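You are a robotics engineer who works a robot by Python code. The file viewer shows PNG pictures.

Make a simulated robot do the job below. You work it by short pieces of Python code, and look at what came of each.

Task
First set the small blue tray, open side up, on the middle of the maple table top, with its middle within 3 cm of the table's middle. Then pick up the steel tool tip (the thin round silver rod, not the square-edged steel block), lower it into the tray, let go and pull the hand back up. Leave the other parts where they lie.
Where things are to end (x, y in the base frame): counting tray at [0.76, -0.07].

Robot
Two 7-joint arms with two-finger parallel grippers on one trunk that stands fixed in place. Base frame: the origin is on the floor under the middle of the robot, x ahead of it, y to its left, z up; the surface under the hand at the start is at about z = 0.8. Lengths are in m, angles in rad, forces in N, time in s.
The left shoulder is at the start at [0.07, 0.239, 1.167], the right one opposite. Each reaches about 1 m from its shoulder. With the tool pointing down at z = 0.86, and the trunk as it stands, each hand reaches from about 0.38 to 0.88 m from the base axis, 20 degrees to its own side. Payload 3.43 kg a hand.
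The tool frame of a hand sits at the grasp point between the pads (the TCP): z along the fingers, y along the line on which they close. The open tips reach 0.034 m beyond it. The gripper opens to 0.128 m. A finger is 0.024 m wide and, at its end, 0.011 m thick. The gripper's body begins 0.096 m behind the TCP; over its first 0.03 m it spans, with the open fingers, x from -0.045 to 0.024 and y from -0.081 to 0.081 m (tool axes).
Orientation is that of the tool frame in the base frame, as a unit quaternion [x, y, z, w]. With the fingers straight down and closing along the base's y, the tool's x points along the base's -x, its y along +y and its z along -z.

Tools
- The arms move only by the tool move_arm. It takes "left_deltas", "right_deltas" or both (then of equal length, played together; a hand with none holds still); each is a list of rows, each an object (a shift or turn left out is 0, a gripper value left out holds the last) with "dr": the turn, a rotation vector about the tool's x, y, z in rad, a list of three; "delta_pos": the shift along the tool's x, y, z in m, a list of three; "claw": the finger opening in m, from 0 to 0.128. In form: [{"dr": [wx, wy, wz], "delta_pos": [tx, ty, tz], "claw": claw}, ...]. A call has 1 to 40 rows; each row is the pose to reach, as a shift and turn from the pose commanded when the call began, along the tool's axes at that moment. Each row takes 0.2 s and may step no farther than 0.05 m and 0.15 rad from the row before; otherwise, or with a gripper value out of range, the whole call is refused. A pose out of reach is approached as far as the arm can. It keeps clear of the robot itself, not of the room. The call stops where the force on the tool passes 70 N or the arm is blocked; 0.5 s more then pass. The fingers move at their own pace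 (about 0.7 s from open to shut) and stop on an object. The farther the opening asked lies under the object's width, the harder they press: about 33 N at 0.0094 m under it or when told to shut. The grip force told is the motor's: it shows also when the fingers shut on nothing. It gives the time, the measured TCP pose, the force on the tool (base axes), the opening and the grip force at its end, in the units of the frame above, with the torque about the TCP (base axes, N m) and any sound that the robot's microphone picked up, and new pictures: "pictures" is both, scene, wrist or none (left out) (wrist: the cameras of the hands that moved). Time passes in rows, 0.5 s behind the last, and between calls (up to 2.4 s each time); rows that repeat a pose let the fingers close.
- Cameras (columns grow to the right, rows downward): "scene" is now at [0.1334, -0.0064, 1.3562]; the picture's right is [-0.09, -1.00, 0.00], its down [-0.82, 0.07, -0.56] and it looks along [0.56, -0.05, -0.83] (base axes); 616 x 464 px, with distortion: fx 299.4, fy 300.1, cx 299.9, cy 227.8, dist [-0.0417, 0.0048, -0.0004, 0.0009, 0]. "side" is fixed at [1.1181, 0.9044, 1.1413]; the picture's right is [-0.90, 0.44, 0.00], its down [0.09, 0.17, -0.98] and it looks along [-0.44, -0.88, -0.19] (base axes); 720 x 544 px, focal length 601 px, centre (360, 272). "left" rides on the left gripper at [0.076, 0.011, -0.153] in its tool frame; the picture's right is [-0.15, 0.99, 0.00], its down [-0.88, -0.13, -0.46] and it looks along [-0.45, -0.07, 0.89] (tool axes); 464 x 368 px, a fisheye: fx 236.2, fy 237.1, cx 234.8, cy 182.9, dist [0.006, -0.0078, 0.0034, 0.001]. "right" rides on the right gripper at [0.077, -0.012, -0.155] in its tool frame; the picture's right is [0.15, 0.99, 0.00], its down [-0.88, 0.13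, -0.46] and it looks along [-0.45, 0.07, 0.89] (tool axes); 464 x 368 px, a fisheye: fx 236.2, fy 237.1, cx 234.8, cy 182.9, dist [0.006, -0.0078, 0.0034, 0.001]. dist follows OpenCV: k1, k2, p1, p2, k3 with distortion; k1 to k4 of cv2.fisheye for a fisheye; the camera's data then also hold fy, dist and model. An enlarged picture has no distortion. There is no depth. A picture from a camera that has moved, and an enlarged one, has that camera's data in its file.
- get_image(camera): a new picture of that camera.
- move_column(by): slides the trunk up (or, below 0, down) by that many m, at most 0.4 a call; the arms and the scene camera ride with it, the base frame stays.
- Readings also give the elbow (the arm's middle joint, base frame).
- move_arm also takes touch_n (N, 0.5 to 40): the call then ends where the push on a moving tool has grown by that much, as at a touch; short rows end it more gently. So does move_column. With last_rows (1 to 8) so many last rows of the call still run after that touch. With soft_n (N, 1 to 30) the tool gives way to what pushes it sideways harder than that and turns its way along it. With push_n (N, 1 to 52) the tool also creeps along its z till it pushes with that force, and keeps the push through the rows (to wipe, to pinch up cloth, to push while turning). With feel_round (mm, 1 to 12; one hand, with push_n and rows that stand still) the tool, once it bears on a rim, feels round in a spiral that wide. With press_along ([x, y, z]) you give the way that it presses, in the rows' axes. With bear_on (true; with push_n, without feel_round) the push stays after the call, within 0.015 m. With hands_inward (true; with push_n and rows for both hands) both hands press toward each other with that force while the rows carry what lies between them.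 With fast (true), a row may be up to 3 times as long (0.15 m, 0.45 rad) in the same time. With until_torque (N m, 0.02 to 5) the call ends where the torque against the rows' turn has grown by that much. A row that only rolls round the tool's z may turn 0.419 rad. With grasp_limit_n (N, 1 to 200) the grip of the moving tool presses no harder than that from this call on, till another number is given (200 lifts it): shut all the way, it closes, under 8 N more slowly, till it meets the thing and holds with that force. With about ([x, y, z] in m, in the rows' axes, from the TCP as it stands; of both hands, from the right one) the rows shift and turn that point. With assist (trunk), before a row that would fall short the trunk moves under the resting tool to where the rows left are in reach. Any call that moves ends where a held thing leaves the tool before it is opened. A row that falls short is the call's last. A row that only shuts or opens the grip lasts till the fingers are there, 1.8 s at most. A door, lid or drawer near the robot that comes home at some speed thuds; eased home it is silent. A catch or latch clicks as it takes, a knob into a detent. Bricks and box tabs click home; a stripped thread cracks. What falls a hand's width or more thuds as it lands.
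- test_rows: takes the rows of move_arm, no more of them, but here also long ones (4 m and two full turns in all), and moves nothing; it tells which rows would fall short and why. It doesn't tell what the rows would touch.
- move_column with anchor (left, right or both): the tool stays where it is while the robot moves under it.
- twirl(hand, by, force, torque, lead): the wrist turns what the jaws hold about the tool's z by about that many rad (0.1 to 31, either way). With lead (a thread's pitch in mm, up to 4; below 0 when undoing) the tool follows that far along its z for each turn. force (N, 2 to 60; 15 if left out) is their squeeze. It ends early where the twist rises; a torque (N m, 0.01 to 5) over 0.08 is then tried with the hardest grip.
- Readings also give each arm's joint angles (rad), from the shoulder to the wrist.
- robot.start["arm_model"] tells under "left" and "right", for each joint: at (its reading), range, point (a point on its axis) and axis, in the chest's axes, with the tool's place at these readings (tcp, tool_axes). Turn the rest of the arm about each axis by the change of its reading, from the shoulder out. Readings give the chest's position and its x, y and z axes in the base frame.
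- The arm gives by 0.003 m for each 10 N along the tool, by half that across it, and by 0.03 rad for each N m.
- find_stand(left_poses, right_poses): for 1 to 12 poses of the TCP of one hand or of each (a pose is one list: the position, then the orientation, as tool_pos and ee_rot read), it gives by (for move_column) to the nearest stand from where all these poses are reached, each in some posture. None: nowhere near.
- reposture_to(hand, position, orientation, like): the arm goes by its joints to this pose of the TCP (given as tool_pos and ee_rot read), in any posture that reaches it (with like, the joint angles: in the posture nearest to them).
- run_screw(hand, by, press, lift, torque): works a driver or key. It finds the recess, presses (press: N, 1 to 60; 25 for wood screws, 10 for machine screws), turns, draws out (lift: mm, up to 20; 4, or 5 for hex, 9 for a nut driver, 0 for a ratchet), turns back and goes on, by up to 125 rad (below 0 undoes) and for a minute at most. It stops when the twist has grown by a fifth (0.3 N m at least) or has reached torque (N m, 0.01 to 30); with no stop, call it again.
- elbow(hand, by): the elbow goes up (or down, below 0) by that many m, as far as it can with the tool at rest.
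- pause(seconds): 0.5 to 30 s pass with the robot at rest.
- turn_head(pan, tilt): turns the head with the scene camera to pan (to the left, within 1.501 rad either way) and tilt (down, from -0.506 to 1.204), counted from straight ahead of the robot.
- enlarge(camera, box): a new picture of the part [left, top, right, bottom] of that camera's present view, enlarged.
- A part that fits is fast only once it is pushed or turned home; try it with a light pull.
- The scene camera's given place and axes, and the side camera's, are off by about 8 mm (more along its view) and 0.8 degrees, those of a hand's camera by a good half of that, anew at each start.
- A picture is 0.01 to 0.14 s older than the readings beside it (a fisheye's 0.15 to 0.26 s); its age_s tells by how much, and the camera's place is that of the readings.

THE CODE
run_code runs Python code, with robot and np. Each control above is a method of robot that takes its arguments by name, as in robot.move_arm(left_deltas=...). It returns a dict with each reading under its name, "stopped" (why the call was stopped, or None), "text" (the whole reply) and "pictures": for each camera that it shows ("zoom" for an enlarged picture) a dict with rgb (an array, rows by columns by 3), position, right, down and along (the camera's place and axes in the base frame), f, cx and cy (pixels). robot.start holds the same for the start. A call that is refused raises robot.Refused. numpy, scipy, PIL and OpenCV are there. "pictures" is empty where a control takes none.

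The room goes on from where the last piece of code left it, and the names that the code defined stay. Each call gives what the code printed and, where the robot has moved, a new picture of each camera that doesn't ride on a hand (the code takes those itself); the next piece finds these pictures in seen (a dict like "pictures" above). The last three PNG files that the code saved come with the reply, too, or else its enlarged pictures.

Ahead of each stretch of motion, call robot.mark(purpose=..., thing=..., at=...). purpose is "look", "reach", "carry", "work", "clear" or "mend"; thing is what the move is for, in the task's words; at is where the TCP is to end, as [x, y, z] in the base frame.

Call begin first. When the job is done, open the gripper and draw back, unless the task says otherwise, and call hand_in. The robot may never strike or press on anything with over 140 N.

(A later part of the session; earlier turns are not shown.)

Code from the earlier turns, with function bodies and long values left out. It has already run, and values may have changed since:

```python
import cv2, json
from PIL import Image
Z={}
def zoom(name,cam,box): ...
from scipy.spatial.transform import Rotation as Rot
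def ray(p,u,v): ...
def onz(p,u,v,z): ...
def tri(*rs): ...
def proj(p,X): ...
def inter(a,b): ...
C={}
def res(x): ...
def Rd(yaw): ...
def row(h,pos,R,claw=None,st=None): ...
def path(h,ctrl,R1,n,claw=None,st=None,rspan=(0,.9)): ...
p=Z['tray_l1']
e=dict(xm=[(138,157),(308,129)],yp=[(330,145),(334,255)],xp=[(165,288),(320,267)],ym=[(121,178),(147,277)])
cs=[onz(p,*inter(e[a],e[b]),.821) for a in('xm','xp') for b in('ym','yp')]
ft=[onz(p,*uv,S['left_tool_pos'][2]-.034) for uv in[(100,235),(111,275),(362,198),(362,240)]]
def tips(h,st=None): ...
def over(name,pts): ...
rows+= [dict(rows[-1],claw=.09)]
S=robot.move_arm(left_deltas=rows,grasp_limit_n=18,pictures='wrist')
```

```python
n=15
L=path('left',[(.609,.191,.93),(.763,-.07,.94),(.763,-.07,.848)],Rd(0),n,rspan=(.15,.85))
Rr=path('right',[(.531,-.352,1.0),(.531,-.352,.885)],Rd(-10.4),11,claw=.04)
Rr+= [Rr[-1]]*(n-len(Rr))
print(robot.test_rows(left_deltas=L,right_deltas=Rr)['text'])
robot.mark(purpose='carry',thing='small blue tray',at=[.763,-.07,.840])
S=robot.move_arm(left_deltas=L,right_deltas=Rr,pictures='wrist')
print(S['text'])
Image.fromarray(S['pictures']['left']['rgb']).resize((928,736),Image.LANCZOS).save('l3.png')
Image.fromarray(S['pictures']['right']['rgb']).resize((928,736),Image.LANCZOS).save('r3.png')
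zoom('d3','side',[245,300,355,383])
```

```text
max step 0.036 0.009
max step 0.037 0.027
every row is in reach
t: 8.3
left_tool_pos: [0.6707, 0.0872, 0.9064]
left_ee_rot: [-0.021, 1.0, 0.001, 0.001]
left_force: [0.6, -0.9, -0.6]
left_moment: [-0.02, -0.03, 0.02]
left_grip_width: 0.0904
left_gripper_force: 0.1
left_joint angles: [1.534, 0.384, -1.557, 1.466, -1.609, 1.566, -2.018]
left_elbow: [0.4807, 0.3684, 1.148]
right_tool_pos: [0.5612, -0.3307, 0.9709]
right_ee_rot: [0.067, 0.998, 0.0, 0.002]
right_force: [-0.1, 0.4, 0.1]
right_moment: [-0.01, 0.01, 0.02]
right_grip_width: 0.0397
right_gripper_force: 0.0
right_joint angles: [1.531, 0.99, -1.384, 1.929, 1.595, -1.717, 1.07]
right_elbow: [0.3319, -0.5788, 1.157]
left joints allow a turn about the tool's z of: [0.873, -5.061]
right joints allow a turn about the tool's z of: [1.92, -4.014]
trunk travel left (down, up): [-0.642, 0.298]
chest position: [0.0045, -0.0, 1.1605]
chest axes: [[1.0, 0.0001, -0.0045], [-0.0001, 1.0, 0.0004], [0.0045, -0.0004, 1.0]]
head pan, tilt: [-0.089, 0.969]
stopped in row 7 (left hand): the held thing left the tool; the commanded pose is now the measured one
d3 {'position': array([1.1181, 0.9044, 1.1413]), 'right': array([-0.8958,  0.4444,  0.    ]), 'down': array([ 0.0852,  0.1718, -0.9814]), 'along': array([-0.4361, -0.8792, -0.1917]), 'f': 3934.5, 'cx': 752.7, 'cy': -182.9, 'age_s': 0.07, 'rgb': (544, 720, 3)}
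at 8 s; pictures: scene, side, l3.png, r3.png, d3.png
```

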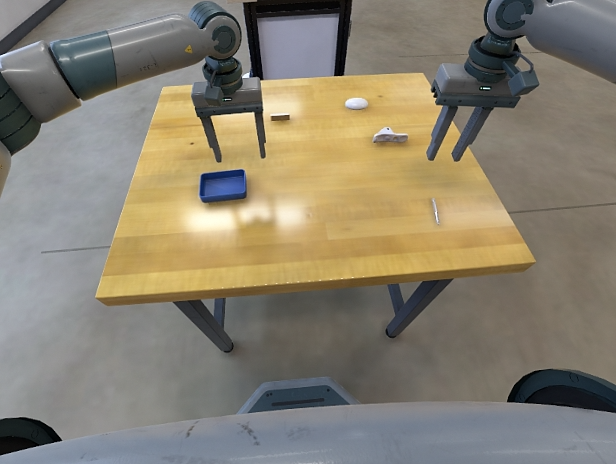

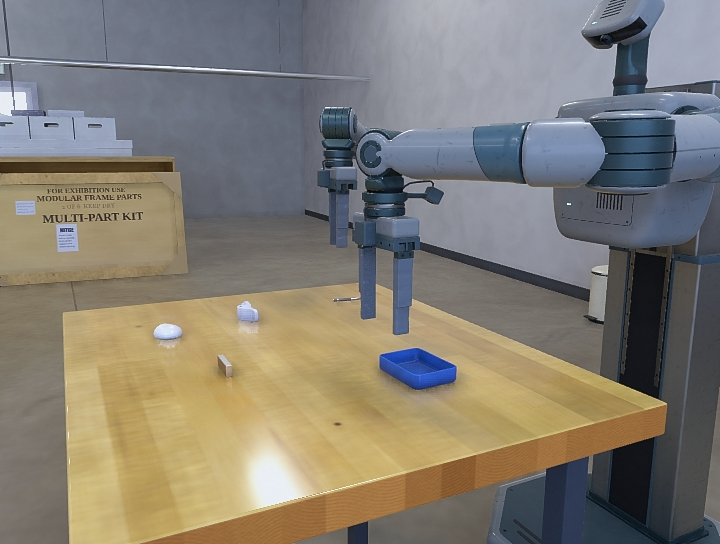

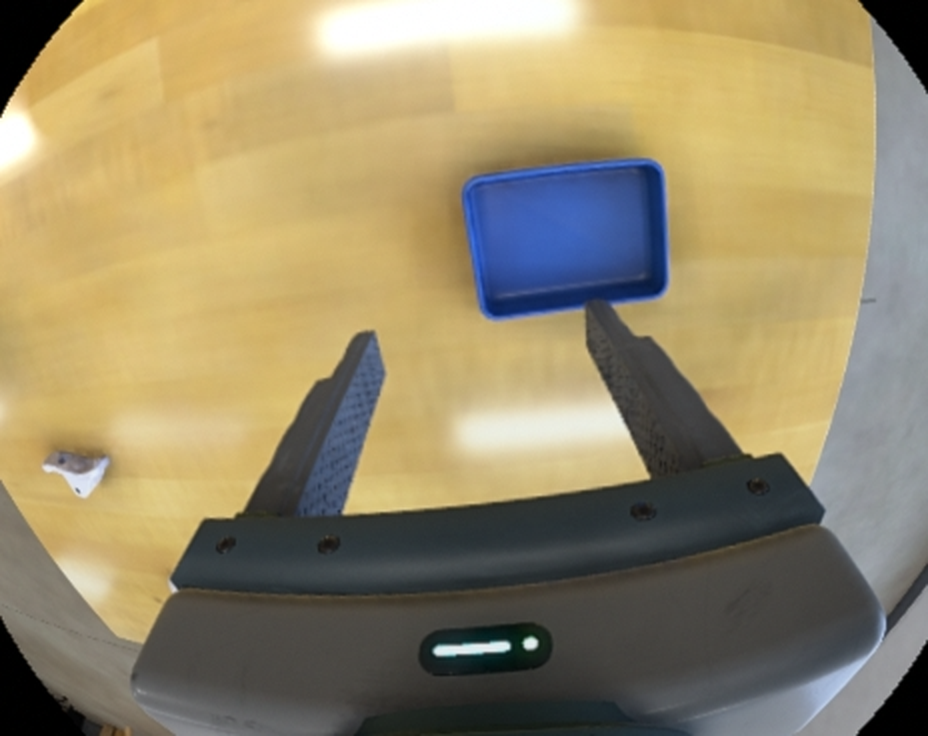

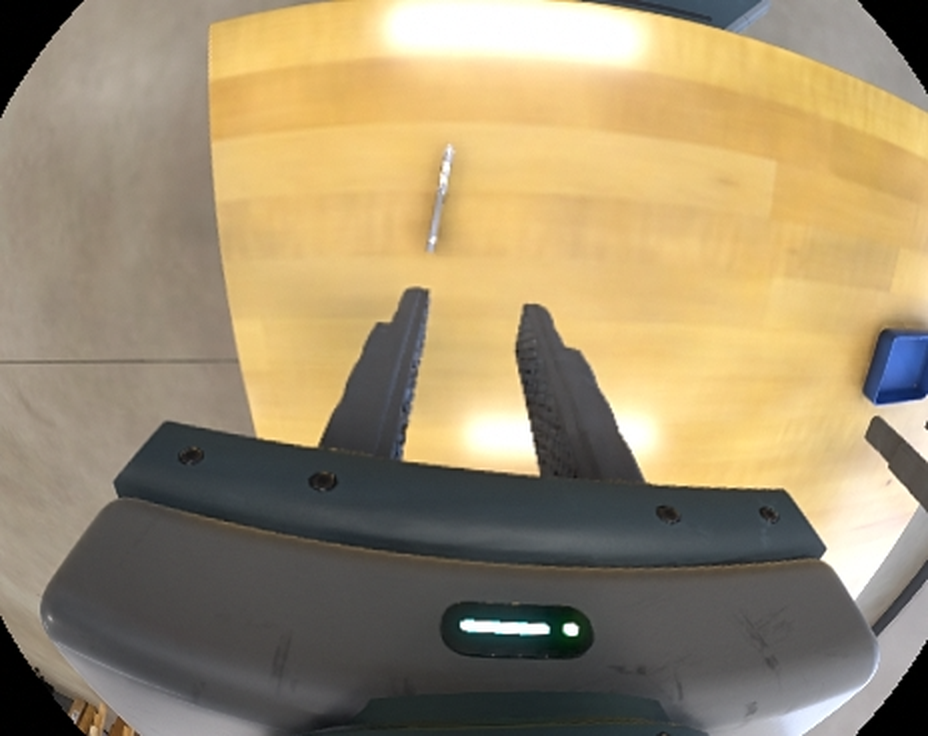

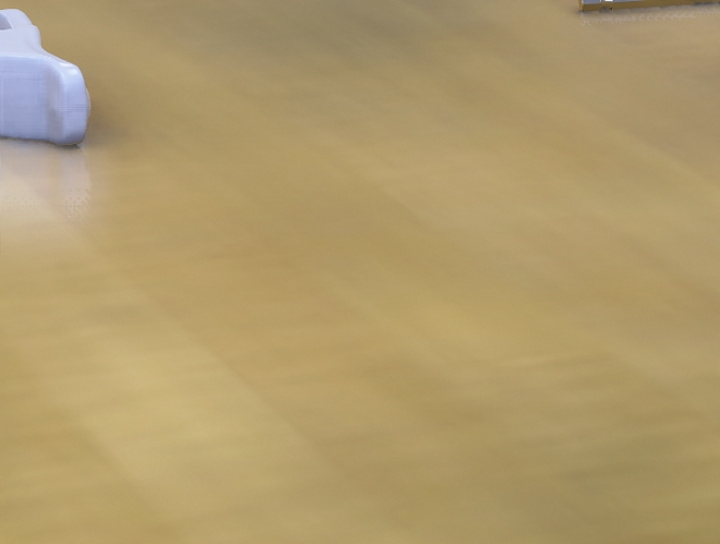

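```python
zoom('t4s','scene',[184,155,264,215]);zoom('t4d','side',[365,325,475,408]);zoom('t4l','left',[215,60,350,180])
```

```text
t4s {'position': array([ 0.1332, -0.0074,  1.352 ]), 'right': array([-0.088 , -0.9961,  0.    ]), 'down': array([-0.8239,  0.0728, -0.5621]), 'along': array([ 0.5599, -0.0494, -0.8271]), 'f': 2274.1, 'cx': 888.9, 'cy': 557.6, 'age_s': 0.095, 'rgb': (462, 616, 3)}
t4d {'position': array([1.1181, 0.9044, 1.1413]), 'right': array([-0.8958,  0.4444,  0.    ]), 'down': array([ 0.0852,  0.1718, -0.9814]), 'along': array([-0.4361, -0.8792, -0.1917]), 'f': 3934.5, 'cx': -32.7, 'cy': -346.5, 'age_s': 0.07, 'rgb': (544, 720, 3)}
t4l {'position': array([0.5945, 0.095 , 1.0576]), 'right': array([0.1042, 0.9946, 0.0033]), 'down': array([ 0.8854, -0.0943,  0.4553]), 'along': array([ 0.4531, -0.0445, -0.8903]), 'f': 680.1, 'cx': 62.7, 'cy': 449.1, 'age_s': 0.19, 'rgb': (464, 464, 3)}
at 8 s; pictures: t4s.png, t4d.png, t4l.png
```

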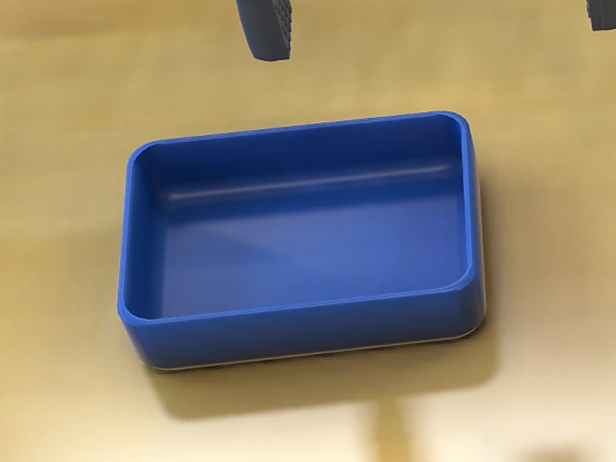

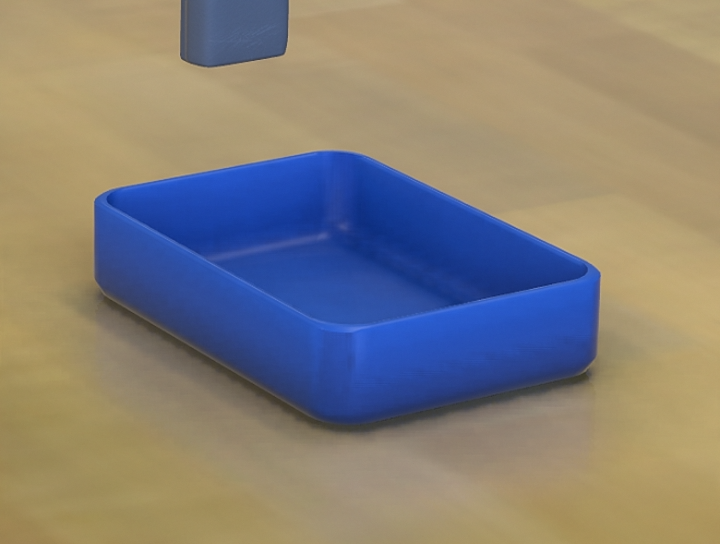

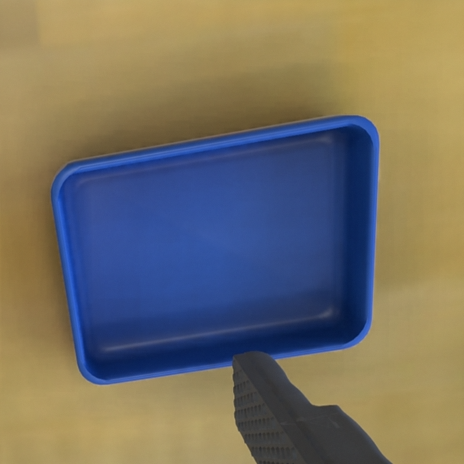

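```python
E4={'t4s':dict(xp=[(155,141),(440,111)],ym=[(468,127),(475,270)],xm=[(140,325),(455,290)],yp=[(128,165),(118,305)]),
    't4d':dict(xm=[(362,154),(592,264)],xp=[(100,204),(322,329)],yp=[(362,329),(592,278)],ym=[(110,189),(315,151)]),
    't4l':dict(xm=[(72,168),(350,117)],yp=[(379,140),(371,325)],xp=[(105,384),(345,349)],ym=[(52,195),(78,365)])}
a1=[];a2=[]
for a in('xm','xp'):
  for b in('ym','yp'):
    uv={k:inter(E4[k][a],E4[k][b]) for k in E4}
    o,d=ray(Z['t4s'],*uv['t4s']);o2,d2=ray(Z['t4d'],*uv['t4d'])
    x,r=tri((o+[.002,.0057,.001],d),(o2+[.001,0,.0012],d2));a1.append(x)
    a2.append(onz(Z['t4l'],*uv['t4l'],.821)-[.0065,.0065,0]);print(x,r,a2[-1])
for a in(a1,a2):
    a=np.array(a);v=a[1]+a[3]-a[0]-a[2];print(a.mean(0),np.degrees(np.arctan2(-v[0],v[1])))
```

```text
[0.6034 0.0833 0.8253] [0.0006, 0.0006] [0.6079 0.0826 0.821 ]
[0.5971 0.191  0.8251] [0.0006, 0.0006] [0.6012 0.1875 0.821 ]
[0.6812 0.0871 0.8251] [0.0009, 0.0009] [0.6834 0.0863 0.821 ]
[0.6752 0.1949 0.8243] [0.0007, 0.0007] [0.6781 0.1921 0.821 ]
[0.6392 0.1391 0.8249] 3.2435008193436516
[0.6427 0.1371 0.821 ] 3.2613287786568144
at 8 s; pictures: none, as the robot has not moved
```

```python
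robot.mark(purpose='mend',thing='small blue tray',at=[.6395,.139,.837])
rows=path('left',[(.639,.139,.912),(.639,.139,.90),(.639,.139,.89),(.639,.139,.8368)],Rd(3.25),9,claw=.128)
rows+= [dict(rows[-1],claw=.08)]
S=robot.move_arm(left_deltas=rows,grasp_limit_n=30,pictures='wrist')
print(S['text'])
Image.fromarray(S['pictures']['left']['rgb']).resize((928,736),Image.LANCZOS).save('l5.png')
zoom('d5','side',[365,325,475,408])
```

```text
max step 0.019 0.003
t: 11.2
left_tool_pos: [0.6389, 0.1381, 0.8357]
left_ee_rot: [-0.029, 1.0, -0.001, -0.001]
left_force: [0.4, 0.2, 0.9]
left_moment: [0.0, 0.01, 0.02]
left_grip_width: 0.1091
left_gripper_force: 33.1
left_joint angles: [1.433, 0.517, -1.595, 1.611, -1.695, 1.484, -1.983]
left_elbow: [0.4561, 0.4218, 1.1071]
right_tool_pos: [0.5602, -0.3322, 0.9701]
right_ee_rot: [0.067, 0.998, 0.0, 0.002]
right_force: [0.2, -0.4, -0.8]
right_moment: [-0.01, 0.0, 0.05]
right_grip_width: 0.0397
right_gripper_force: 0.1
right_joint angles: [1.531, 0.99, -1.384, 1.927, 1.595, -1.717, 1.068]
right_elbow: [0.3319, -0.5788, 1.157]
left joints allow a turn about the tool's z of: [0.873, -5.061]
trunk travel left (down, up): [-0.642, 0.298]
chest position: [0.0043, -0.0004, 1.1605]
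chest axes: [[1.0, 0.0, -0.0043], [0.0, 1.0, 0.0008], [0.0043, -0.0008, 1.0]]
head pan, tilt: [-0.089, 0.969]
d5 {'position': array([1.1181, 0.9044, 1.1413]), 'right': array([-0.8958,  0.4444,  0.    ]), 'down': array([ 0.0852,  0.1718, -0.9814]), 'along': array([-0.4361, -0.8792, -0.1917]), 'f': 3934.5, 'cx': -32.7, 'cy': -346.5, 'age_s': 0.094, 'rgb': (544, 720, 3)}
at 11 s; pictures: scene, side, l5.png, d5.png
```

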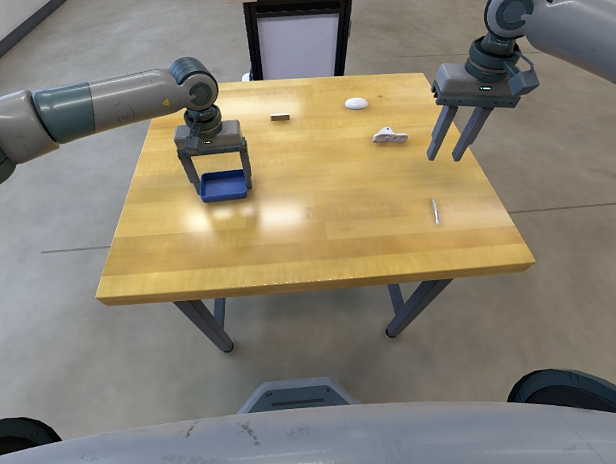

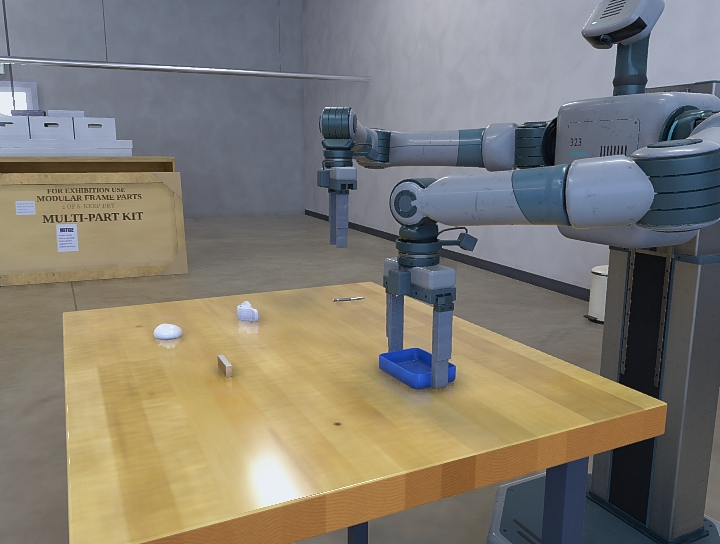

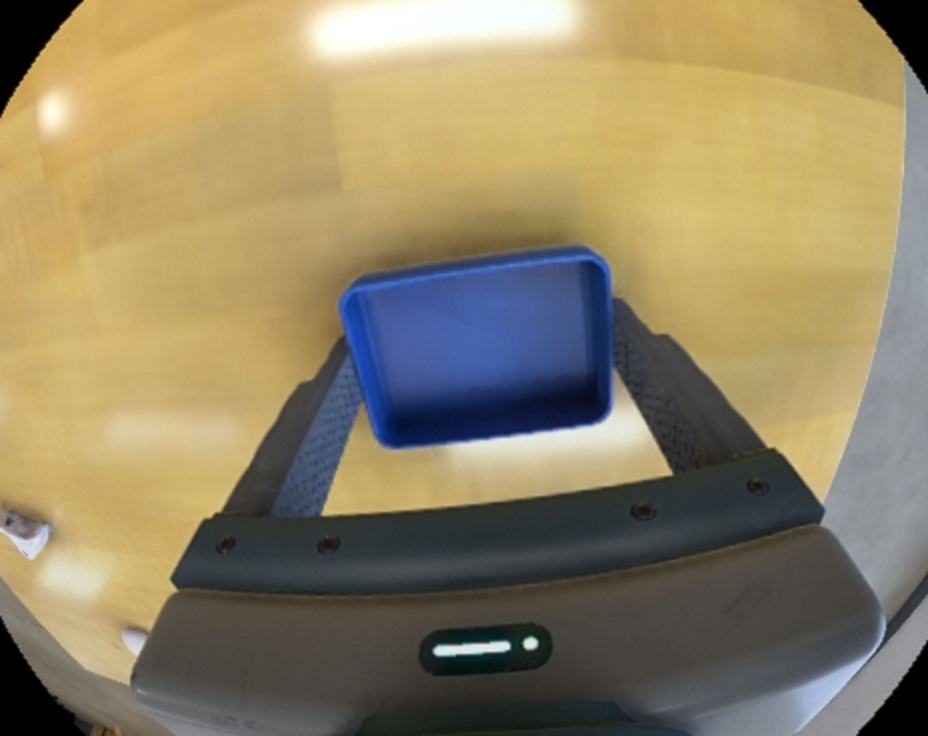

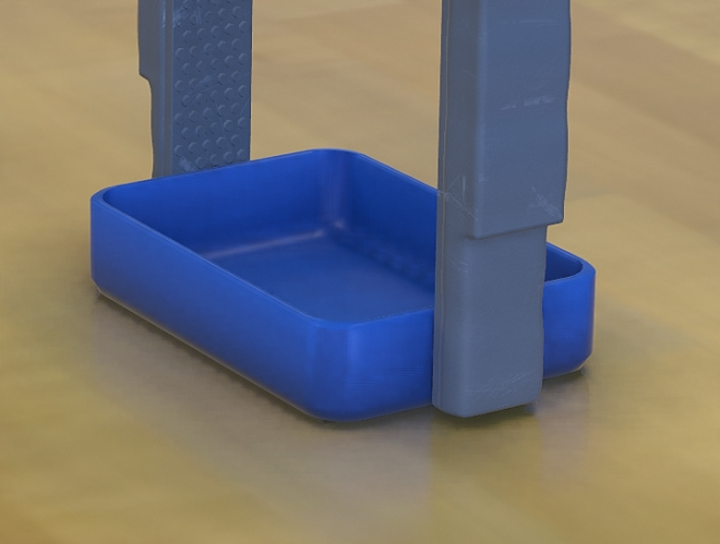

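```python
robot.mark(purpose='carry',thing='small blue tray',at=[.76,-.07,.836])
S=robot.move_arm(left_deltas=path('left',[(.639,.138,.89),(.76,-.07,.895),(.76,-.07,.844)],Rd(0),14,rspan=(.15,.85)))
print(S['stopped'],S['left_tool_pos'],S['left_ee_rot'],S['left_grip_width'],S['left_force'])
if not S['stopped'] and S['left_grip_width']>.10:
    dz=S['left_tool_pos'][2]-.8345
    S=robot.move_arm(left_deltas=[{'delta_pos':[0,0,dz*a]} for a in(.35,.6,.8,1)],touch_n=3,pictures='wrist')
print(S['text'])
zoom('d6','side',[245,295,355,378]);zoom('s6','scene',[265,120,345,180])
```

```text
max step 0.029 0.009
None [0.7602, -0.0685, 0.8436] [-0.001, 1.0, 0.002, -0.001] 0.1091 [0.7, 0.2, -1.1]
t: 16.4
left_tool_pos: [0.7602, -0.0695, 0.8358]
left_ee_rot: [-0.001, 1.0, 0.002, -0.001]
left_force: [-0.9, -0.3, -0.3]
left_moment: [-0.03, 0.03, -0.01]
left_grip_width: 0.1091
left_gripper_force: 32.7
left_joint angles: [1.447, -0.187, -1.578, 0.529, -1.649, 1.473, -2.421]
left_elbow: [0.4843, 0.1279, 1.1108]
right_tool_pos: [0.5602, -0.3325, 0.97]
right_ee_rot: [0.067, 0.998, 0.001, 0.003]
right_force: [-0.2, -0.8, 0.1]
right_moment: [0.01, -0.01, -0.03]
right_grip_width: 0.0397
right_gripper_force: 0.2
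right_joint angles: [1.531, 0.988, -1.384, 1.929, 1.597, -1.719, 1.072]
right_elbow: [0.3319, -0.5788, 1.157]
left joints allow a turn about the tool's z of: [0.524, -5.411]
trunk travel left (down, up): [-0.642, 0.298]
chest position: [0.0052, -0.002, 1.1613]
chest axes: [[1.0, 0.0, -0.0047], [0.0, 1.0, 0.002], [0.0047, -0.002, 1.0]]
head pan, tilt: [-0.089, 0.969]
d6 {'position': array([1.1181, 0.9044, 1.1413]), 'right': array([-0.8958,  0.4444,  0.    ]), 'down': array([ 0.0852,  0.1718, -0.9814]), 'along': array([-0.4361, -0.8792, -0.1917]), 'f': 3934.5, 'cx': 752.7, 'cy': -150.2, 'age_s': 0.067, 'rgb': (544, 720, 3)}
s6 {'position': array([ 0.1334, -0.0096,  1.352 ]), 'right': array([-0.0882, -0.9961, -0.0016]), 'down': array([-0.8239,  0.0739, -0.5619]), 'along': array([ 0.5598, -0.0482, -0.8272]), 'f': 2288.2, 'cx': 268.9, 'cy': 826.5, 'age_s': 0.092, 'rgb': (462, 616, 3)}
at 16 s; pictures: scene, side, d6.png, s6.png
```

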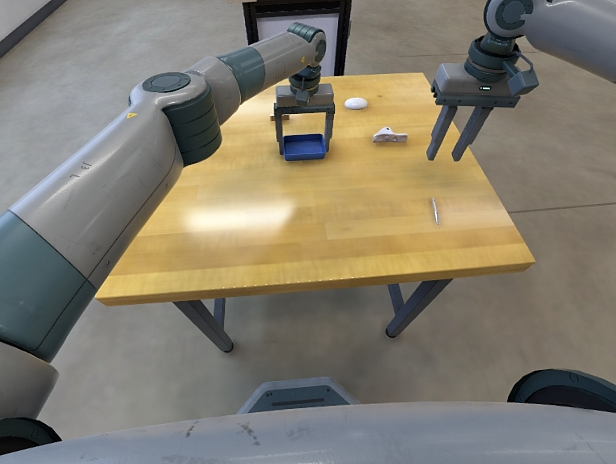

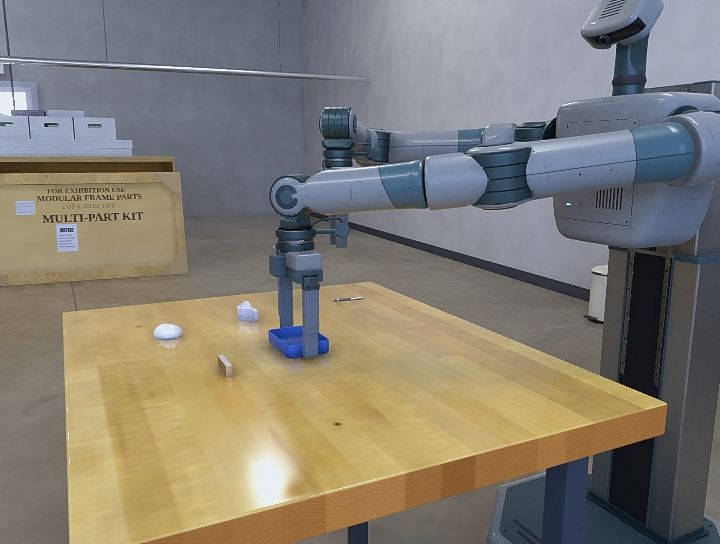

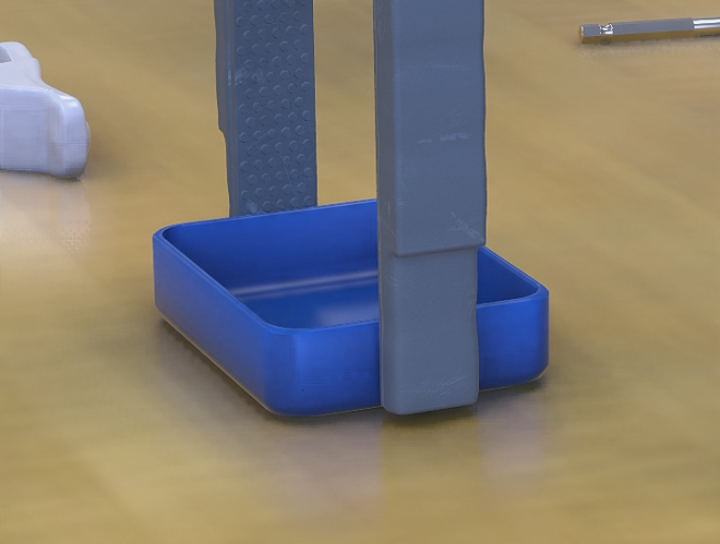

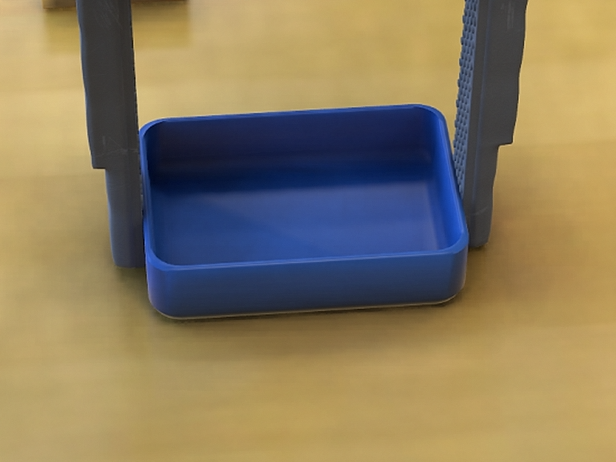

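```python
robot.mark(purpose='clear',thing='small blue tray',at=[.60,.24,1.0])
rows=[{'claw':.128}]+path('left',[(.76,-.0695,.90),(.76,-.0695,.95),(.74,-.04,1.0),(.60,.24,1.0)],Rd(0),16,claw=.128)
S=robot.move_arm(left_deltas=rows)
print(S['text'])
zoom('r7','right',[180,60,300,190]);zoom('d7','side',[310,220,400,310]);zoom('s7','scene',[400,140,490,230])
over('d7',tips('right'));over('s7',tips('right'));over('r7',tips('right'))
```

```text
max step 0.042 0.001
t: 21.7
left_tool_pos: [0.5986, 0.2422, 0.9988]
left_ee_rot: [0.0, 1.0, -0.001, 0.0]
left_force: [-0.3, 0.6, 1.0]
left_moment: [-0.03, -0.01, 0.01]
left_grip_width: 0.1281
left_gripper_force: 0.1
left_joint angles: [1.627, 0.771, -1.445, 1.81, -1.494, 1.716, -2.093]
left_elbow: [0.3964, 0.5143, 1.1849]
right_tool_pos: [0.5602, -0.3318, 0.9702]
right_ee_rot: [0.067, 0.998, 0.0, 0.002]
right_force: [-0.6, -0.5, 1.0]
right_moment: [0.03, 0.03, -0.01]
right_grip_width: 0.0397
right_gripper_force: 0.1
right_joint angles: [1.531, 0.99, -1.384, 1.925, 1.595, -1.717, 1.068]
right_elbow: [0.3319, -0.5788, 1.157]
left joints allow a turn about the tool's z of: [0.873, -5.061]
trunk travel left (down, up): [-0.642, 0.298]
chest position: [0.0041, -0.0003, 1.1616]
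chest axes: [[1.0, 0.0, -0.0041], [0.0, 1.0, 0.0003], [0.0041, -0.0003, 1.0]]
head pan, tilt: [-0.089, 0.969]
r7 {'position': array([ 0.4811, -0.3327,  1.1271]), 'right': array([-0.0146,  0.9999, -0.0008]), 'down': array([0.8873, 0.0134, 0.461 ]), 'along': array([ 0.4609,  0.0061, -0.8874]), 'f': 751.9, 'cx': 212.3, 'cy': 440.8, 'age_s': 0.201, 'rgb': (464, 464, 3)}
d7 {'position': array([1.1181, 0.9044, 1.1413]), 'right': array([-0.8958,  0.4444,  0.    ]), 'down': array([ 0.0852,  0.1718, -0.9814]), 'along': array([-0.4361, -0.8792, -0.1917]), 'f': 3633.4, 'cx': 390.2, 'cy': 314.3, 'age_s': 0.08, 'rgb': (544, 720, 3)}
s7 {'position': array([ 0.1327, -0.0073,  1.3521]), 'right': array([-0.0882, -0.9961,  0.    ]), 'down': array([-0.8236,  0.0729, -0.5624]), 'along': array([ 0.5602, -0.0496, -0.8268]), 'f': 1512.2, 'cx': -434.8, 'cy': 450.4, 'age_s': 0.071, 'rgb': (462, 616, 3)}
[[213.1, 152.8], [273.4, 150.1], [265.1, 146.1], [205.2, 148.8], [242.6, 167.8], [304.4, 164.9], [313.3, 169.2], [251.1, 172.1]]
[[328.9, 73.1], [343.4, 115.3], [371.8, 116.2], [356.7, 73.9], [228.8, 69.9], [241.0, 112.0], [212.7, 111.1], [201.1, 69.1]]
[[135.2, 405.9], [144.5, 324.3], [103.0, 318.4], [95.9, 400.5], [275.0, 424.8], [291.6, 345.4], [331.7, 351.1], [313.1, 430.0]]
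at 22 s; pictures: scene, side, d7.png, s7.png, r7.png
```

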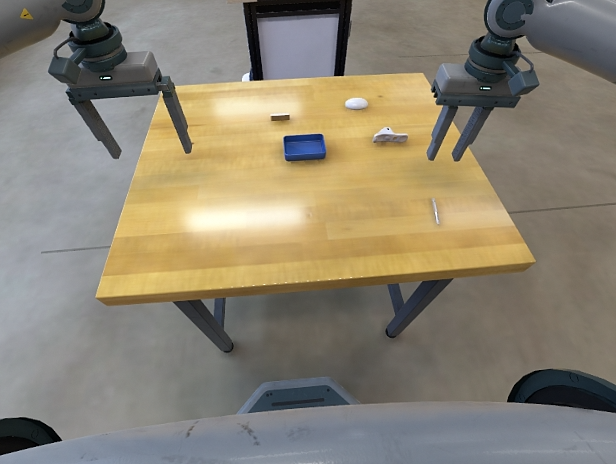

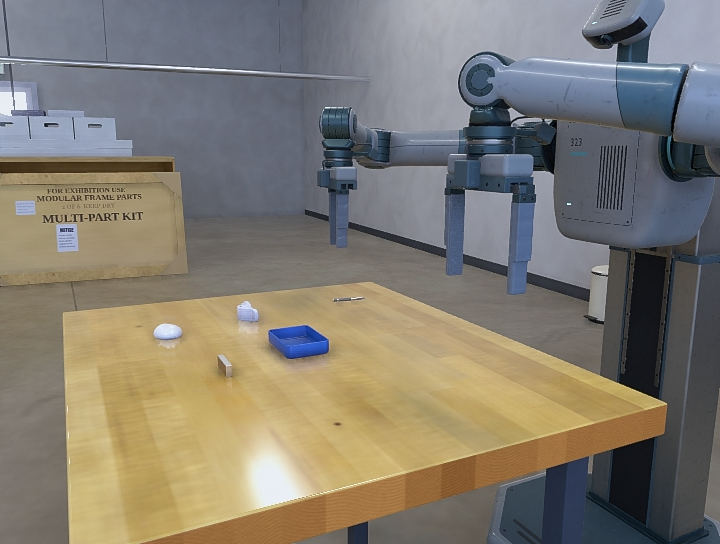

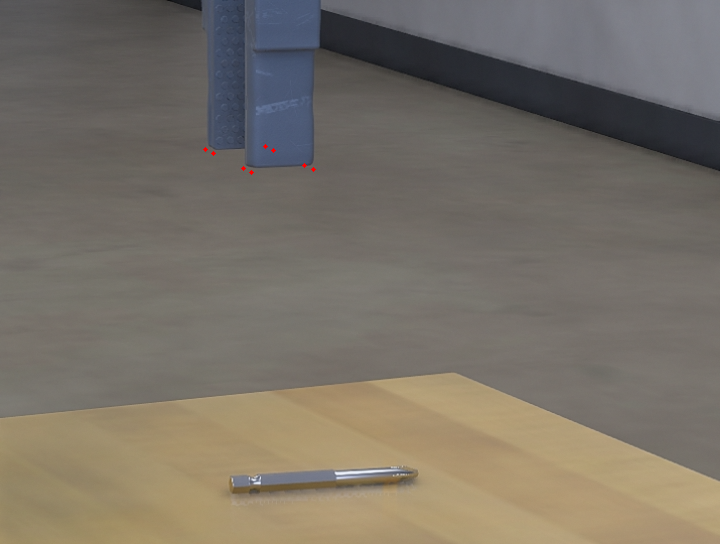

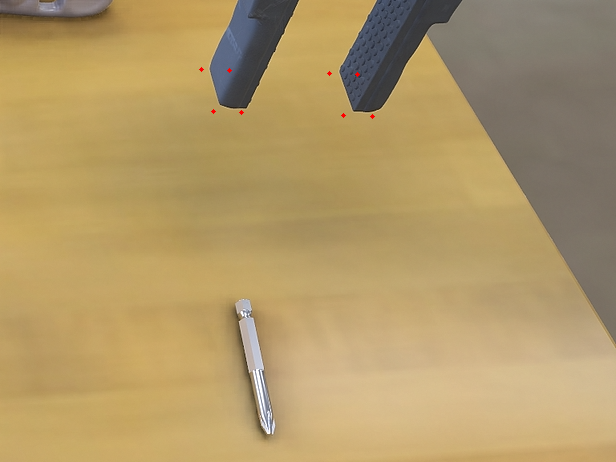

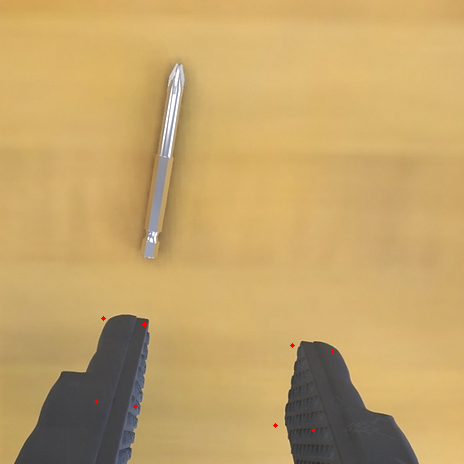

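```python
for nm,a,b,off in[('r7',(149,257),(179,64),(-7,4)),('s7',(243,302),(269,434),(-7,4))]:
    A=onz(Z[nm],a[0]+off[0],a[1]+off[1],.8035);B=onz(Z[nm],b[0]+off[0],b[1]+off[1],.8035)
    print(nm,A,B,(A+B)/2,np.linalg.norm(A-B),np.degrees(np.arctan2(*(A-B)[[1,0]])))
print(tri(ray(Z['r7'],142,261),ray(Z['s7'],236,306),ray(Z['d7'],229,488)))
print(tri(ray(Z['r7'],172,68),ray(Z['s7'],262,438),ray(Z['d7'],415,477)))
zoom('s8','scene',[265,120,345,180]);zoom('d8','side',[255,305,345,373])
```

```text
r7 [ 0.5622 -0.3621  0.8035] [ 0.4874 -0.3484  0.8035] [ 0.5248 -0.3552  0.8035] 0.07606071765657516 -10.367857630072992
s7 [ 0.5583 -0.361   0.8035] [ 0.4839 -0.3471  0.8035] [ 0.5211 -0.354   0.8035] 0.0756859180233907 -10.610971151046796
(array([ 0.561 , -0.3622,  0.8018]), [0.0016, 0.0011, 0.0007])
(array([ 0.4863, -0.3485,  0.8011]), [0.0012, 0.0008, 0.0006])
s8 {'position': array([ 0.1327, -0.0073,  1.3521]), 'right': array([-0.0882, -0.9961,  0.    ]), 'down': array([-0.8236,  0.0729, -0.5624]), 'along': array([ 0.5602, -0.0496, -0.8268]), 'f': 2288.2, 'cx': 268.9, 'cy': 826.5, 'age_s': 0.071, 'rgb': (462, 616, 3)}
d8 {'position': array([1.1181, 0.9044, 1.1413]), 'right': array([-0.8958,  0.4444,  0.    ]), 'down': array([ 0.0852,  0.1718, -0.9814]), 'along': array([-0.4361, -0.8792, -0.1917]), 'f': 4808.9, 'cx': 840.0, 'cy': -264.0, 'age_s': 0.08, 'rgb': (544, 720, 3)}
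at 22 s; pictures: s8.png, d8.png
```

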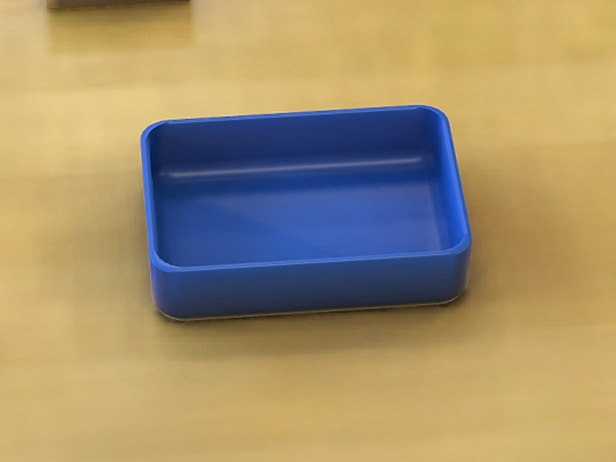

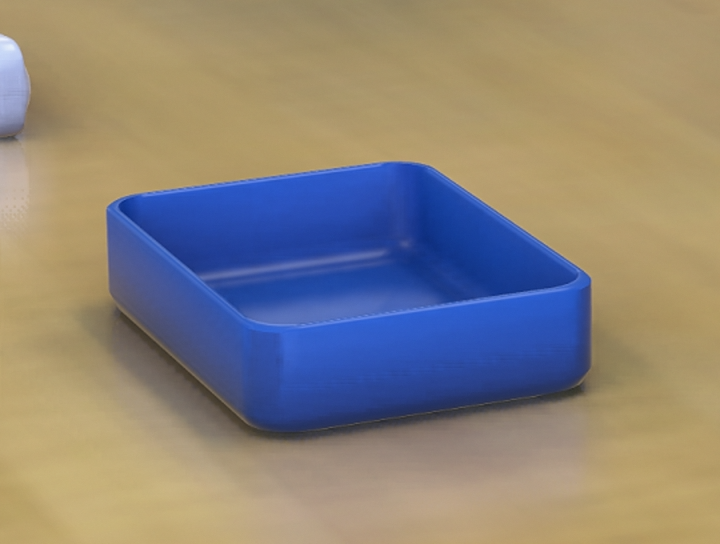

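```python
robot.mark(purpose='reach',thing='steel tool tip',at=[.527,-.3558,.835])
S=robot.move_arm(right_deltas=path('right',[(.527,-.3558,.92),(.527,-.3558,.847)],Rd(-10.4),8,claw=.03))
print(S['text'])
zoom('r9','right',[180,90,300,210]);zoom('d9','side',[318,272,378,317]);zoom('s9','scene',[400,172,480,232])
```

```text
max step 0.024 0.01
t: 24.4
left_tool_pos: [0.5987, 0.2419, 0.999]
left_ee_rot: [0.0, 1.0, -0.001, 0.0]
left_force: [-0.4, 1.1, 0.4]
left_moment: [0.03, -0.01, -0.01]
left_grip_width: 0.1281
left_gripper_force: 0.1
left_joint angles: [1.627, 0.77, -1.445, 1.81, -1.494, 1.716, -2.093]
left_elbow: [0.3964, 0.5143, 1.1849]
right_tool_pos: [0.5268, -0.3553, 0.849]
right_ee_rot: [0.088, 0.996, 0.0, 0.0]
right_force: [0.3, 0.5, 0.7]
right_moment: [0.01, 0.01, 0.01]
right_grip_width: 0.03
right_gripper_force: 0.0
right_joint angles: [1.311, 1.08, -1.443, 2.007, 1.412, -1.527, 1.096]
right_elbow: [0.2932, -0.5996, 1.106]
right joints allow a turn about the tool's z of: [1.92, -4.014]
trunk travel left (down, up): [-0.642, 0.298]
chest position: [0.0039, -0.0004, 1.1616]
chest axes: [[1.0, 0.0, -0.004], [0.0, 1.0, 0.0004], [0.004, -0.0004, 1.0]]
head pan, tilt: [-0.089, 0.969]
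r9 {'position': array([ 0.4466, -0.3528,  1.0057]), 'right': array([ 0.0303,  0.9996, -0.0021]), 'down': array([ 0.8894, -0.026 ,  0.4564]), 'along': array([ 0.4562, -0.0157, -0.8897]), 'f': 845.6, 'cx': 210.7, 'cy': 361.6, 'age_s': 0.182, 'rgb': (464, 464, 3)}
d9 {'position': array([1.1181, 0.9044, 1.1413]), 'right': array([-0.8958,  0.4444,  0.    ]), 'down': array([ 0.0852,  0.1718, -0.9814]), 'along': array([-0.4361, -0.8792, -0.1917]), 'f': 7213.3, 'cx': 504.0, 'cy': 2.0, 'age_s': 0.094, 'rgb': (544, 720, 3)}
s9 {'position': array([ 0.1325, -0.0074,  1.3521]), 'right': array([-0.0882, -0.9961, -0.0001]), 'down': array([-0.8235,  0.073 , -0.5626]), 'along': array([ 0.5604, -0.0495, -0.8268]), 'f': 2242.5, 'cx': -753.0, 'cy': 426.4, 'age_s': 0.085, 'rgb': (462, 616, 3)}
at 24 s; pictures: scene, side, r9.png, d9.png, s9.png
```

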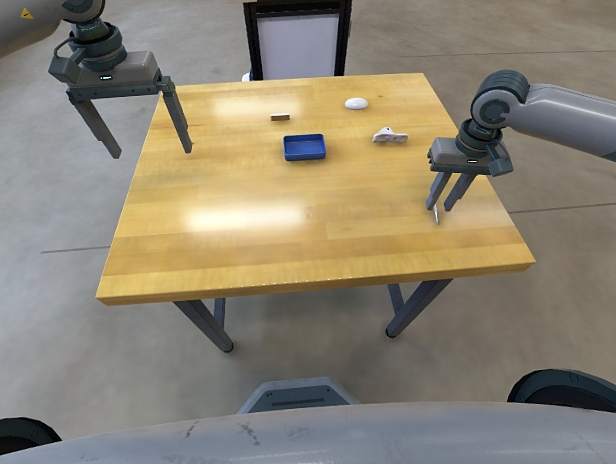

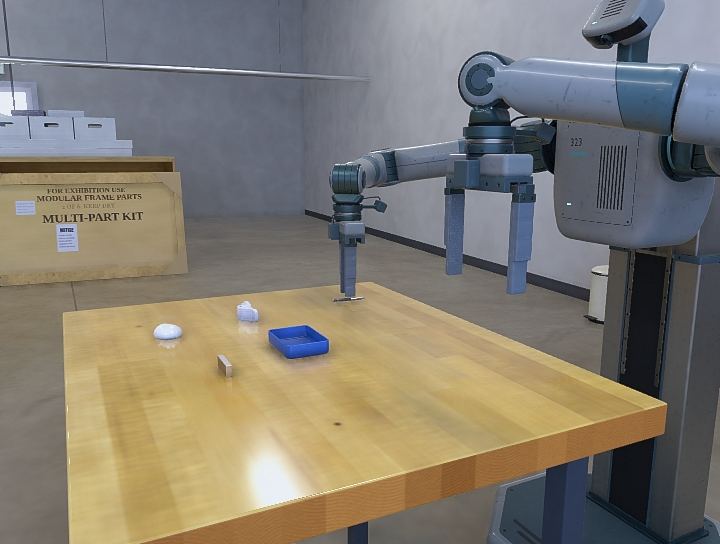

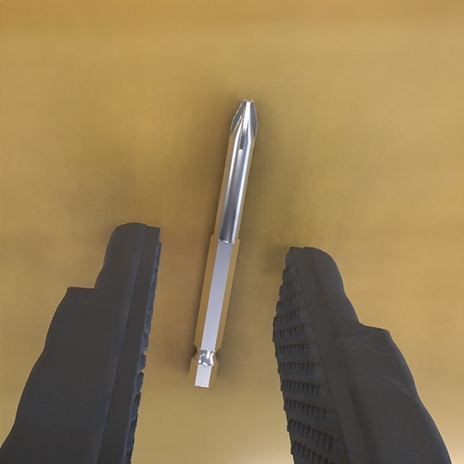

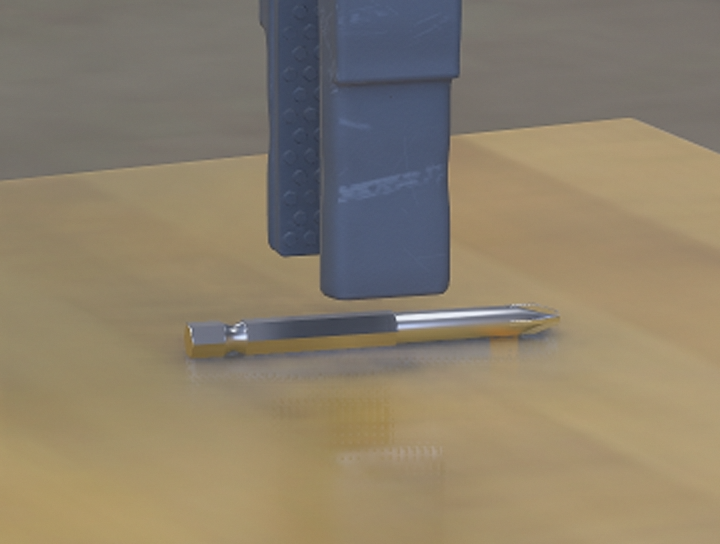

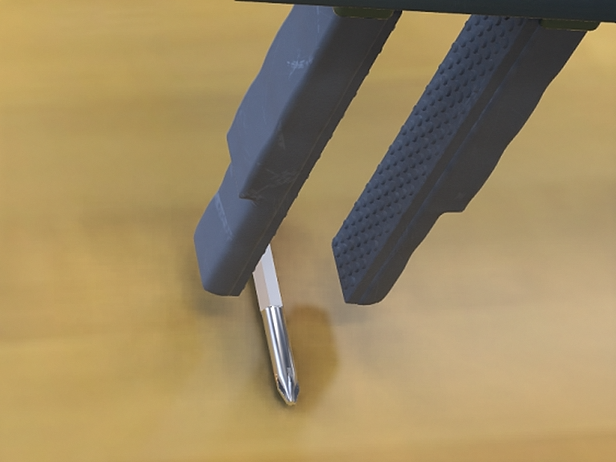

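```python
d=np.array([0,.001,.0143])
S=robot.move_arm(right_deltas=[{'delta_pos':(d*a).tolist()} for a in(.3,.6,.85,1)],touch_n=3)
print(S['stopped'],S['right_tool_pos'],S['right_force'])
up=-.0008 if S['right_force'][2]>2.5 else 0
if S['right_tool_pos'][2]<.8358:
    S=robot.move_arm(right_deltas=[{'delta_pos':[0,0,up],'claw':0.0}])
print(S['text'])
zoom('r10','right',[180,90,300,210]);zoom('d10','side',[318,272,378,317]);zoom('s10','scene',[400,172,480,232])
```

```text
None [0.5289, -0.3544, 0.8351] [0.4, -0.9, -1.2]
t: 26.3
left_tool_pos: [0.5987, 0.242, 0.999]
left_ee_rot: [0.0, 1.0, -0.001, 0.0]
left_force: [-0.2, 0.0, -0.7]
left_mean force: [0.19, -0.06, 0.07]
left_moment: [-0.01, -0.02, 0.0]
left_grip_width: 0.1281
left_gripper_force: 0.0
left_joint angles: [1.63, 0.771, -1.456, 1.81, -1.494, 1.707, -2.094]
left_elbow: [0.3992, 0.5158, 1.188]
right_tool_pos: [0.529, -0.3534, 0.8358]
right_ee_rot: [0.088, 0.996, 0.0, 0.0]
right_force: [0.7, -0.1, -0.2]
right_mean force: [-0.48, -0.01, 0.06]
right_moment: [0.0, 0.02, 0.01]
right_grip_width: 0.006
right_gripper_force: 32.7
right_joint angles: [1.306, 1.073, -1.48, 1.991, 1.395, -1.491, 1.096]
right_elbow: [0.2977, -0.598, 1.1095]
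right joints allow a turn about the tool's z of: [1.92, -4.014]
trunk travel left (down, up): [-0.642, 0.298]
chest position: [0.0048, -0.0004, 1.1633]
chest axes: [[1.0, 0.0, -0.004], [0.0, 1.0, 0.0004], [0.004, -0.0004, 1.0]]
head pan, tilt: [-0.089, 0.969]
r10 {'position': array([ 0.45  , -0.3503,  0.9913]), 'right': array([ 0.0271,  0.9996, -0.001 ]), 'down': array([ 0.89  , -0.0238,  0.4554]), 'along': array([ 0.4552, -0.0132, -0.8903]), 'f': 845.6, 'cx': 210.7, 'cy': 361.6, 'age_s': 0.193, 'rgb': (464, 464, 3)}
d10 {'position': array([1.1181, 0.9044, 1.1413]), 'right': array([-0.8958,  0.4444,  0.    ]), 'down': array([ 0.0852,  0.1718, -0.9814]), 'along': array([-0.4361, -0.8792, -0.1917]), 'f': 7213.3, 'cx': 504.0, 'cy': 2.0, 'age_s': 0.071, 'rgb': (544, 720, 3)}
s10 {'position': array([ 0.1325, -0.0074,  1.3538]), 'right': array([-0.0882, -0.9961, -0.0001]), 'down': array([-0.8235,  0.073 , -0.5625]), 'along': array([ 0.5604, -0.0495, -0.8268]), 'f': 2242.5, 'cx': -753.0, 'cy': 426.4, 'age_s': 0.062, 'rgb': (462, 616, 3)}
at 26 s; pictures: scene, side, r10.png, d10.png, s10.png
```

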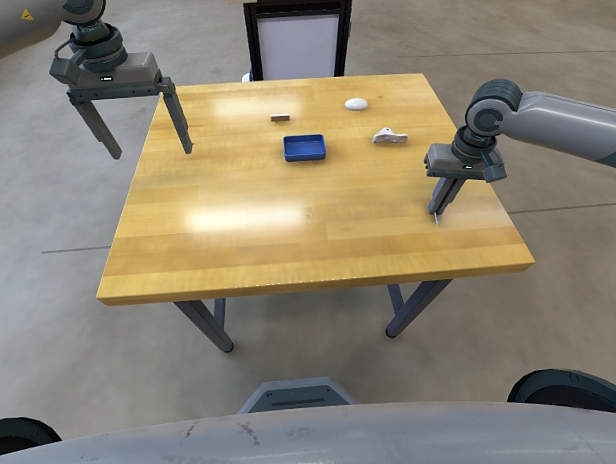

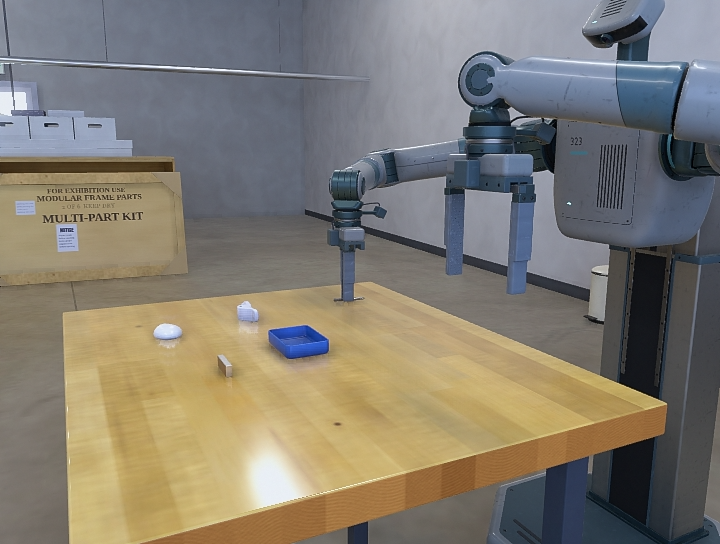

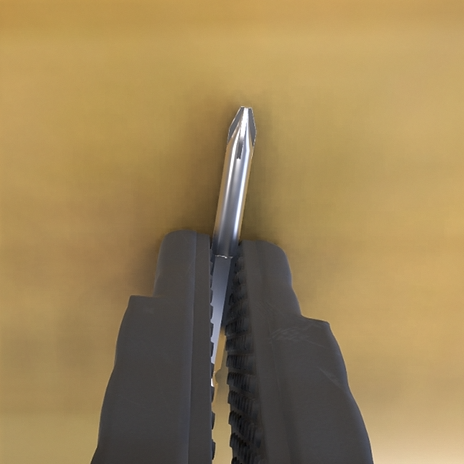

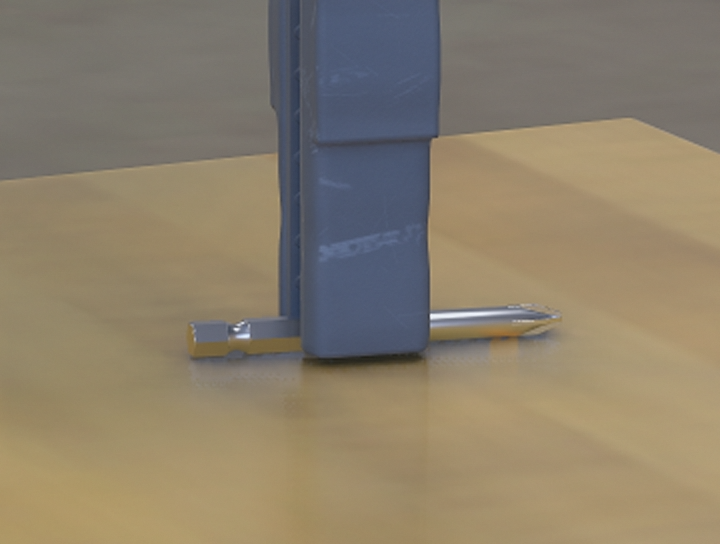

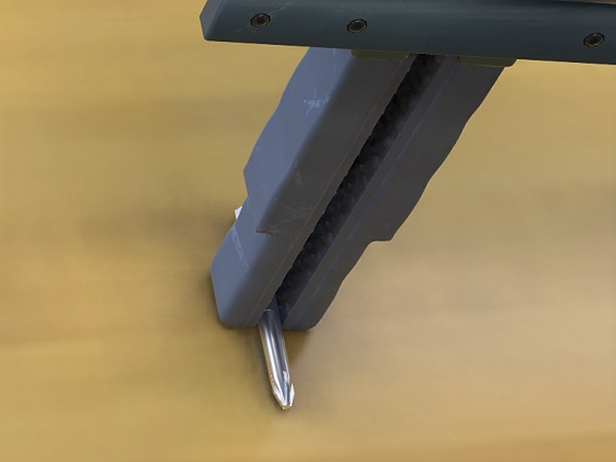

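```python
rows=path('right',[(.529,-.3534,.92),(.761,-.075,.945),(.761,-.075,.872)],Rd(-90),19,rspan=(.08,.95))
t=robot.test_rows(right_deltas=rows)['text'];print(t)
if 'every row' in t:
    robot.mark(purpose='carry',thing='steel tool tip',at=[.761,-.075,.839])
    S=robot.move_arm(right_deltas=rows)
    print(S['text'])
    zoom('r11','right',[150,70,330,240]);zoom('d11','side',[255,300,345,368]);zoom('s11','scene',[265,115,345,175])
```

```text
max step 0.032 0.126
every row is in reach
t: 31.0
left_tool_pos: [0.5983, 0.2431, 0.9985]
left_ee_rot: [0.0, 1.0, -0.002, 0.0]
left_force: [-0.7, 0.2, 0.0]
left_moment: [-0.01, -0.05, -0.02]
left_grip_width: 0.1281
left_gripper_force: 0.1
left_joint angles: [1.635, 0.773, -1.454, 1.813, -1.491, 1.71, -2.091]
left_elbow: [0.3971, 0.516, 1.1863]
right_tool_pos: [0.7616, -0.0761, 0.8712]
right_ee_rot: [0.708, 0.706, 0.0, 0.002]
right_force: [0.0, 0.0, -0.4]
right_moment: [0.0, 0.0, -0.01]
right_grip_width: 0.006
right_gripper_force: 33.3
right_joint angles: [1.436, 0.194, -1.431, 0.986, 1.389, -1.588, 2.353]
right_elbow: [0.4927, -0.2884, 1.1091]
right joints allow a turn about the tool's z of: [0.698, -5.236]
trunk travel left (down, up): [-0.642, 0.298]
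chest position: [0.0053, 0.0008, 1.1608]
chest axes: [[1.0, 0.0, -0.005], [0.0, 1.0, -0.0009], [0.005, 0.0009, 1.0]]
head pan, tilt: [-0.089, 0.969]
r11 {'position': array([0.7493, 0.0015, 1.0257]), 'right': array([0.9895, 0.1446, 0.0025]), 'down': array([ 0.1272, -0.8783,  0.4608]), 'along': array([ 0.0688, -0.4557, -0.8875]), 'f': 532.1, 'cx': 216.9, 'cy': 308.5, 'age_s': 0.211, 'rgb': (464, 464, 3)}
d11 {'position': array([1.1181, 0.9044, 1.1413]), 'right': array([-0.8958,  0.4444,  0.    ]), 'down': array([ 0.0852,  0.1718, -0.9814]), 'along': array([-0.4361, -0.8792, -0.1917]), 'f': 4808.9, 'cx': 840.0, 'cy': -224.0, 'age_s': 0.089, 'rgb': (544, 720, 3)}
s11 {'position': array([ 0.1338, -0.0056,  1.3514]), 'right': array([-0.0882, -0.9961,  0.0014]), 'down': array([-0.8241,  0.0722, -0.5618]), 'along': array([ 0.5595, -0.0507, -0.8273]), 'f': 2284.9, 'cx': 269.0, 'cy': 864.2, 'age_s': 0.08, 'rgb': (462, 616, 3)}
at 31 s; pictures: scene, side, r11.png, d11.png, s11.png
```

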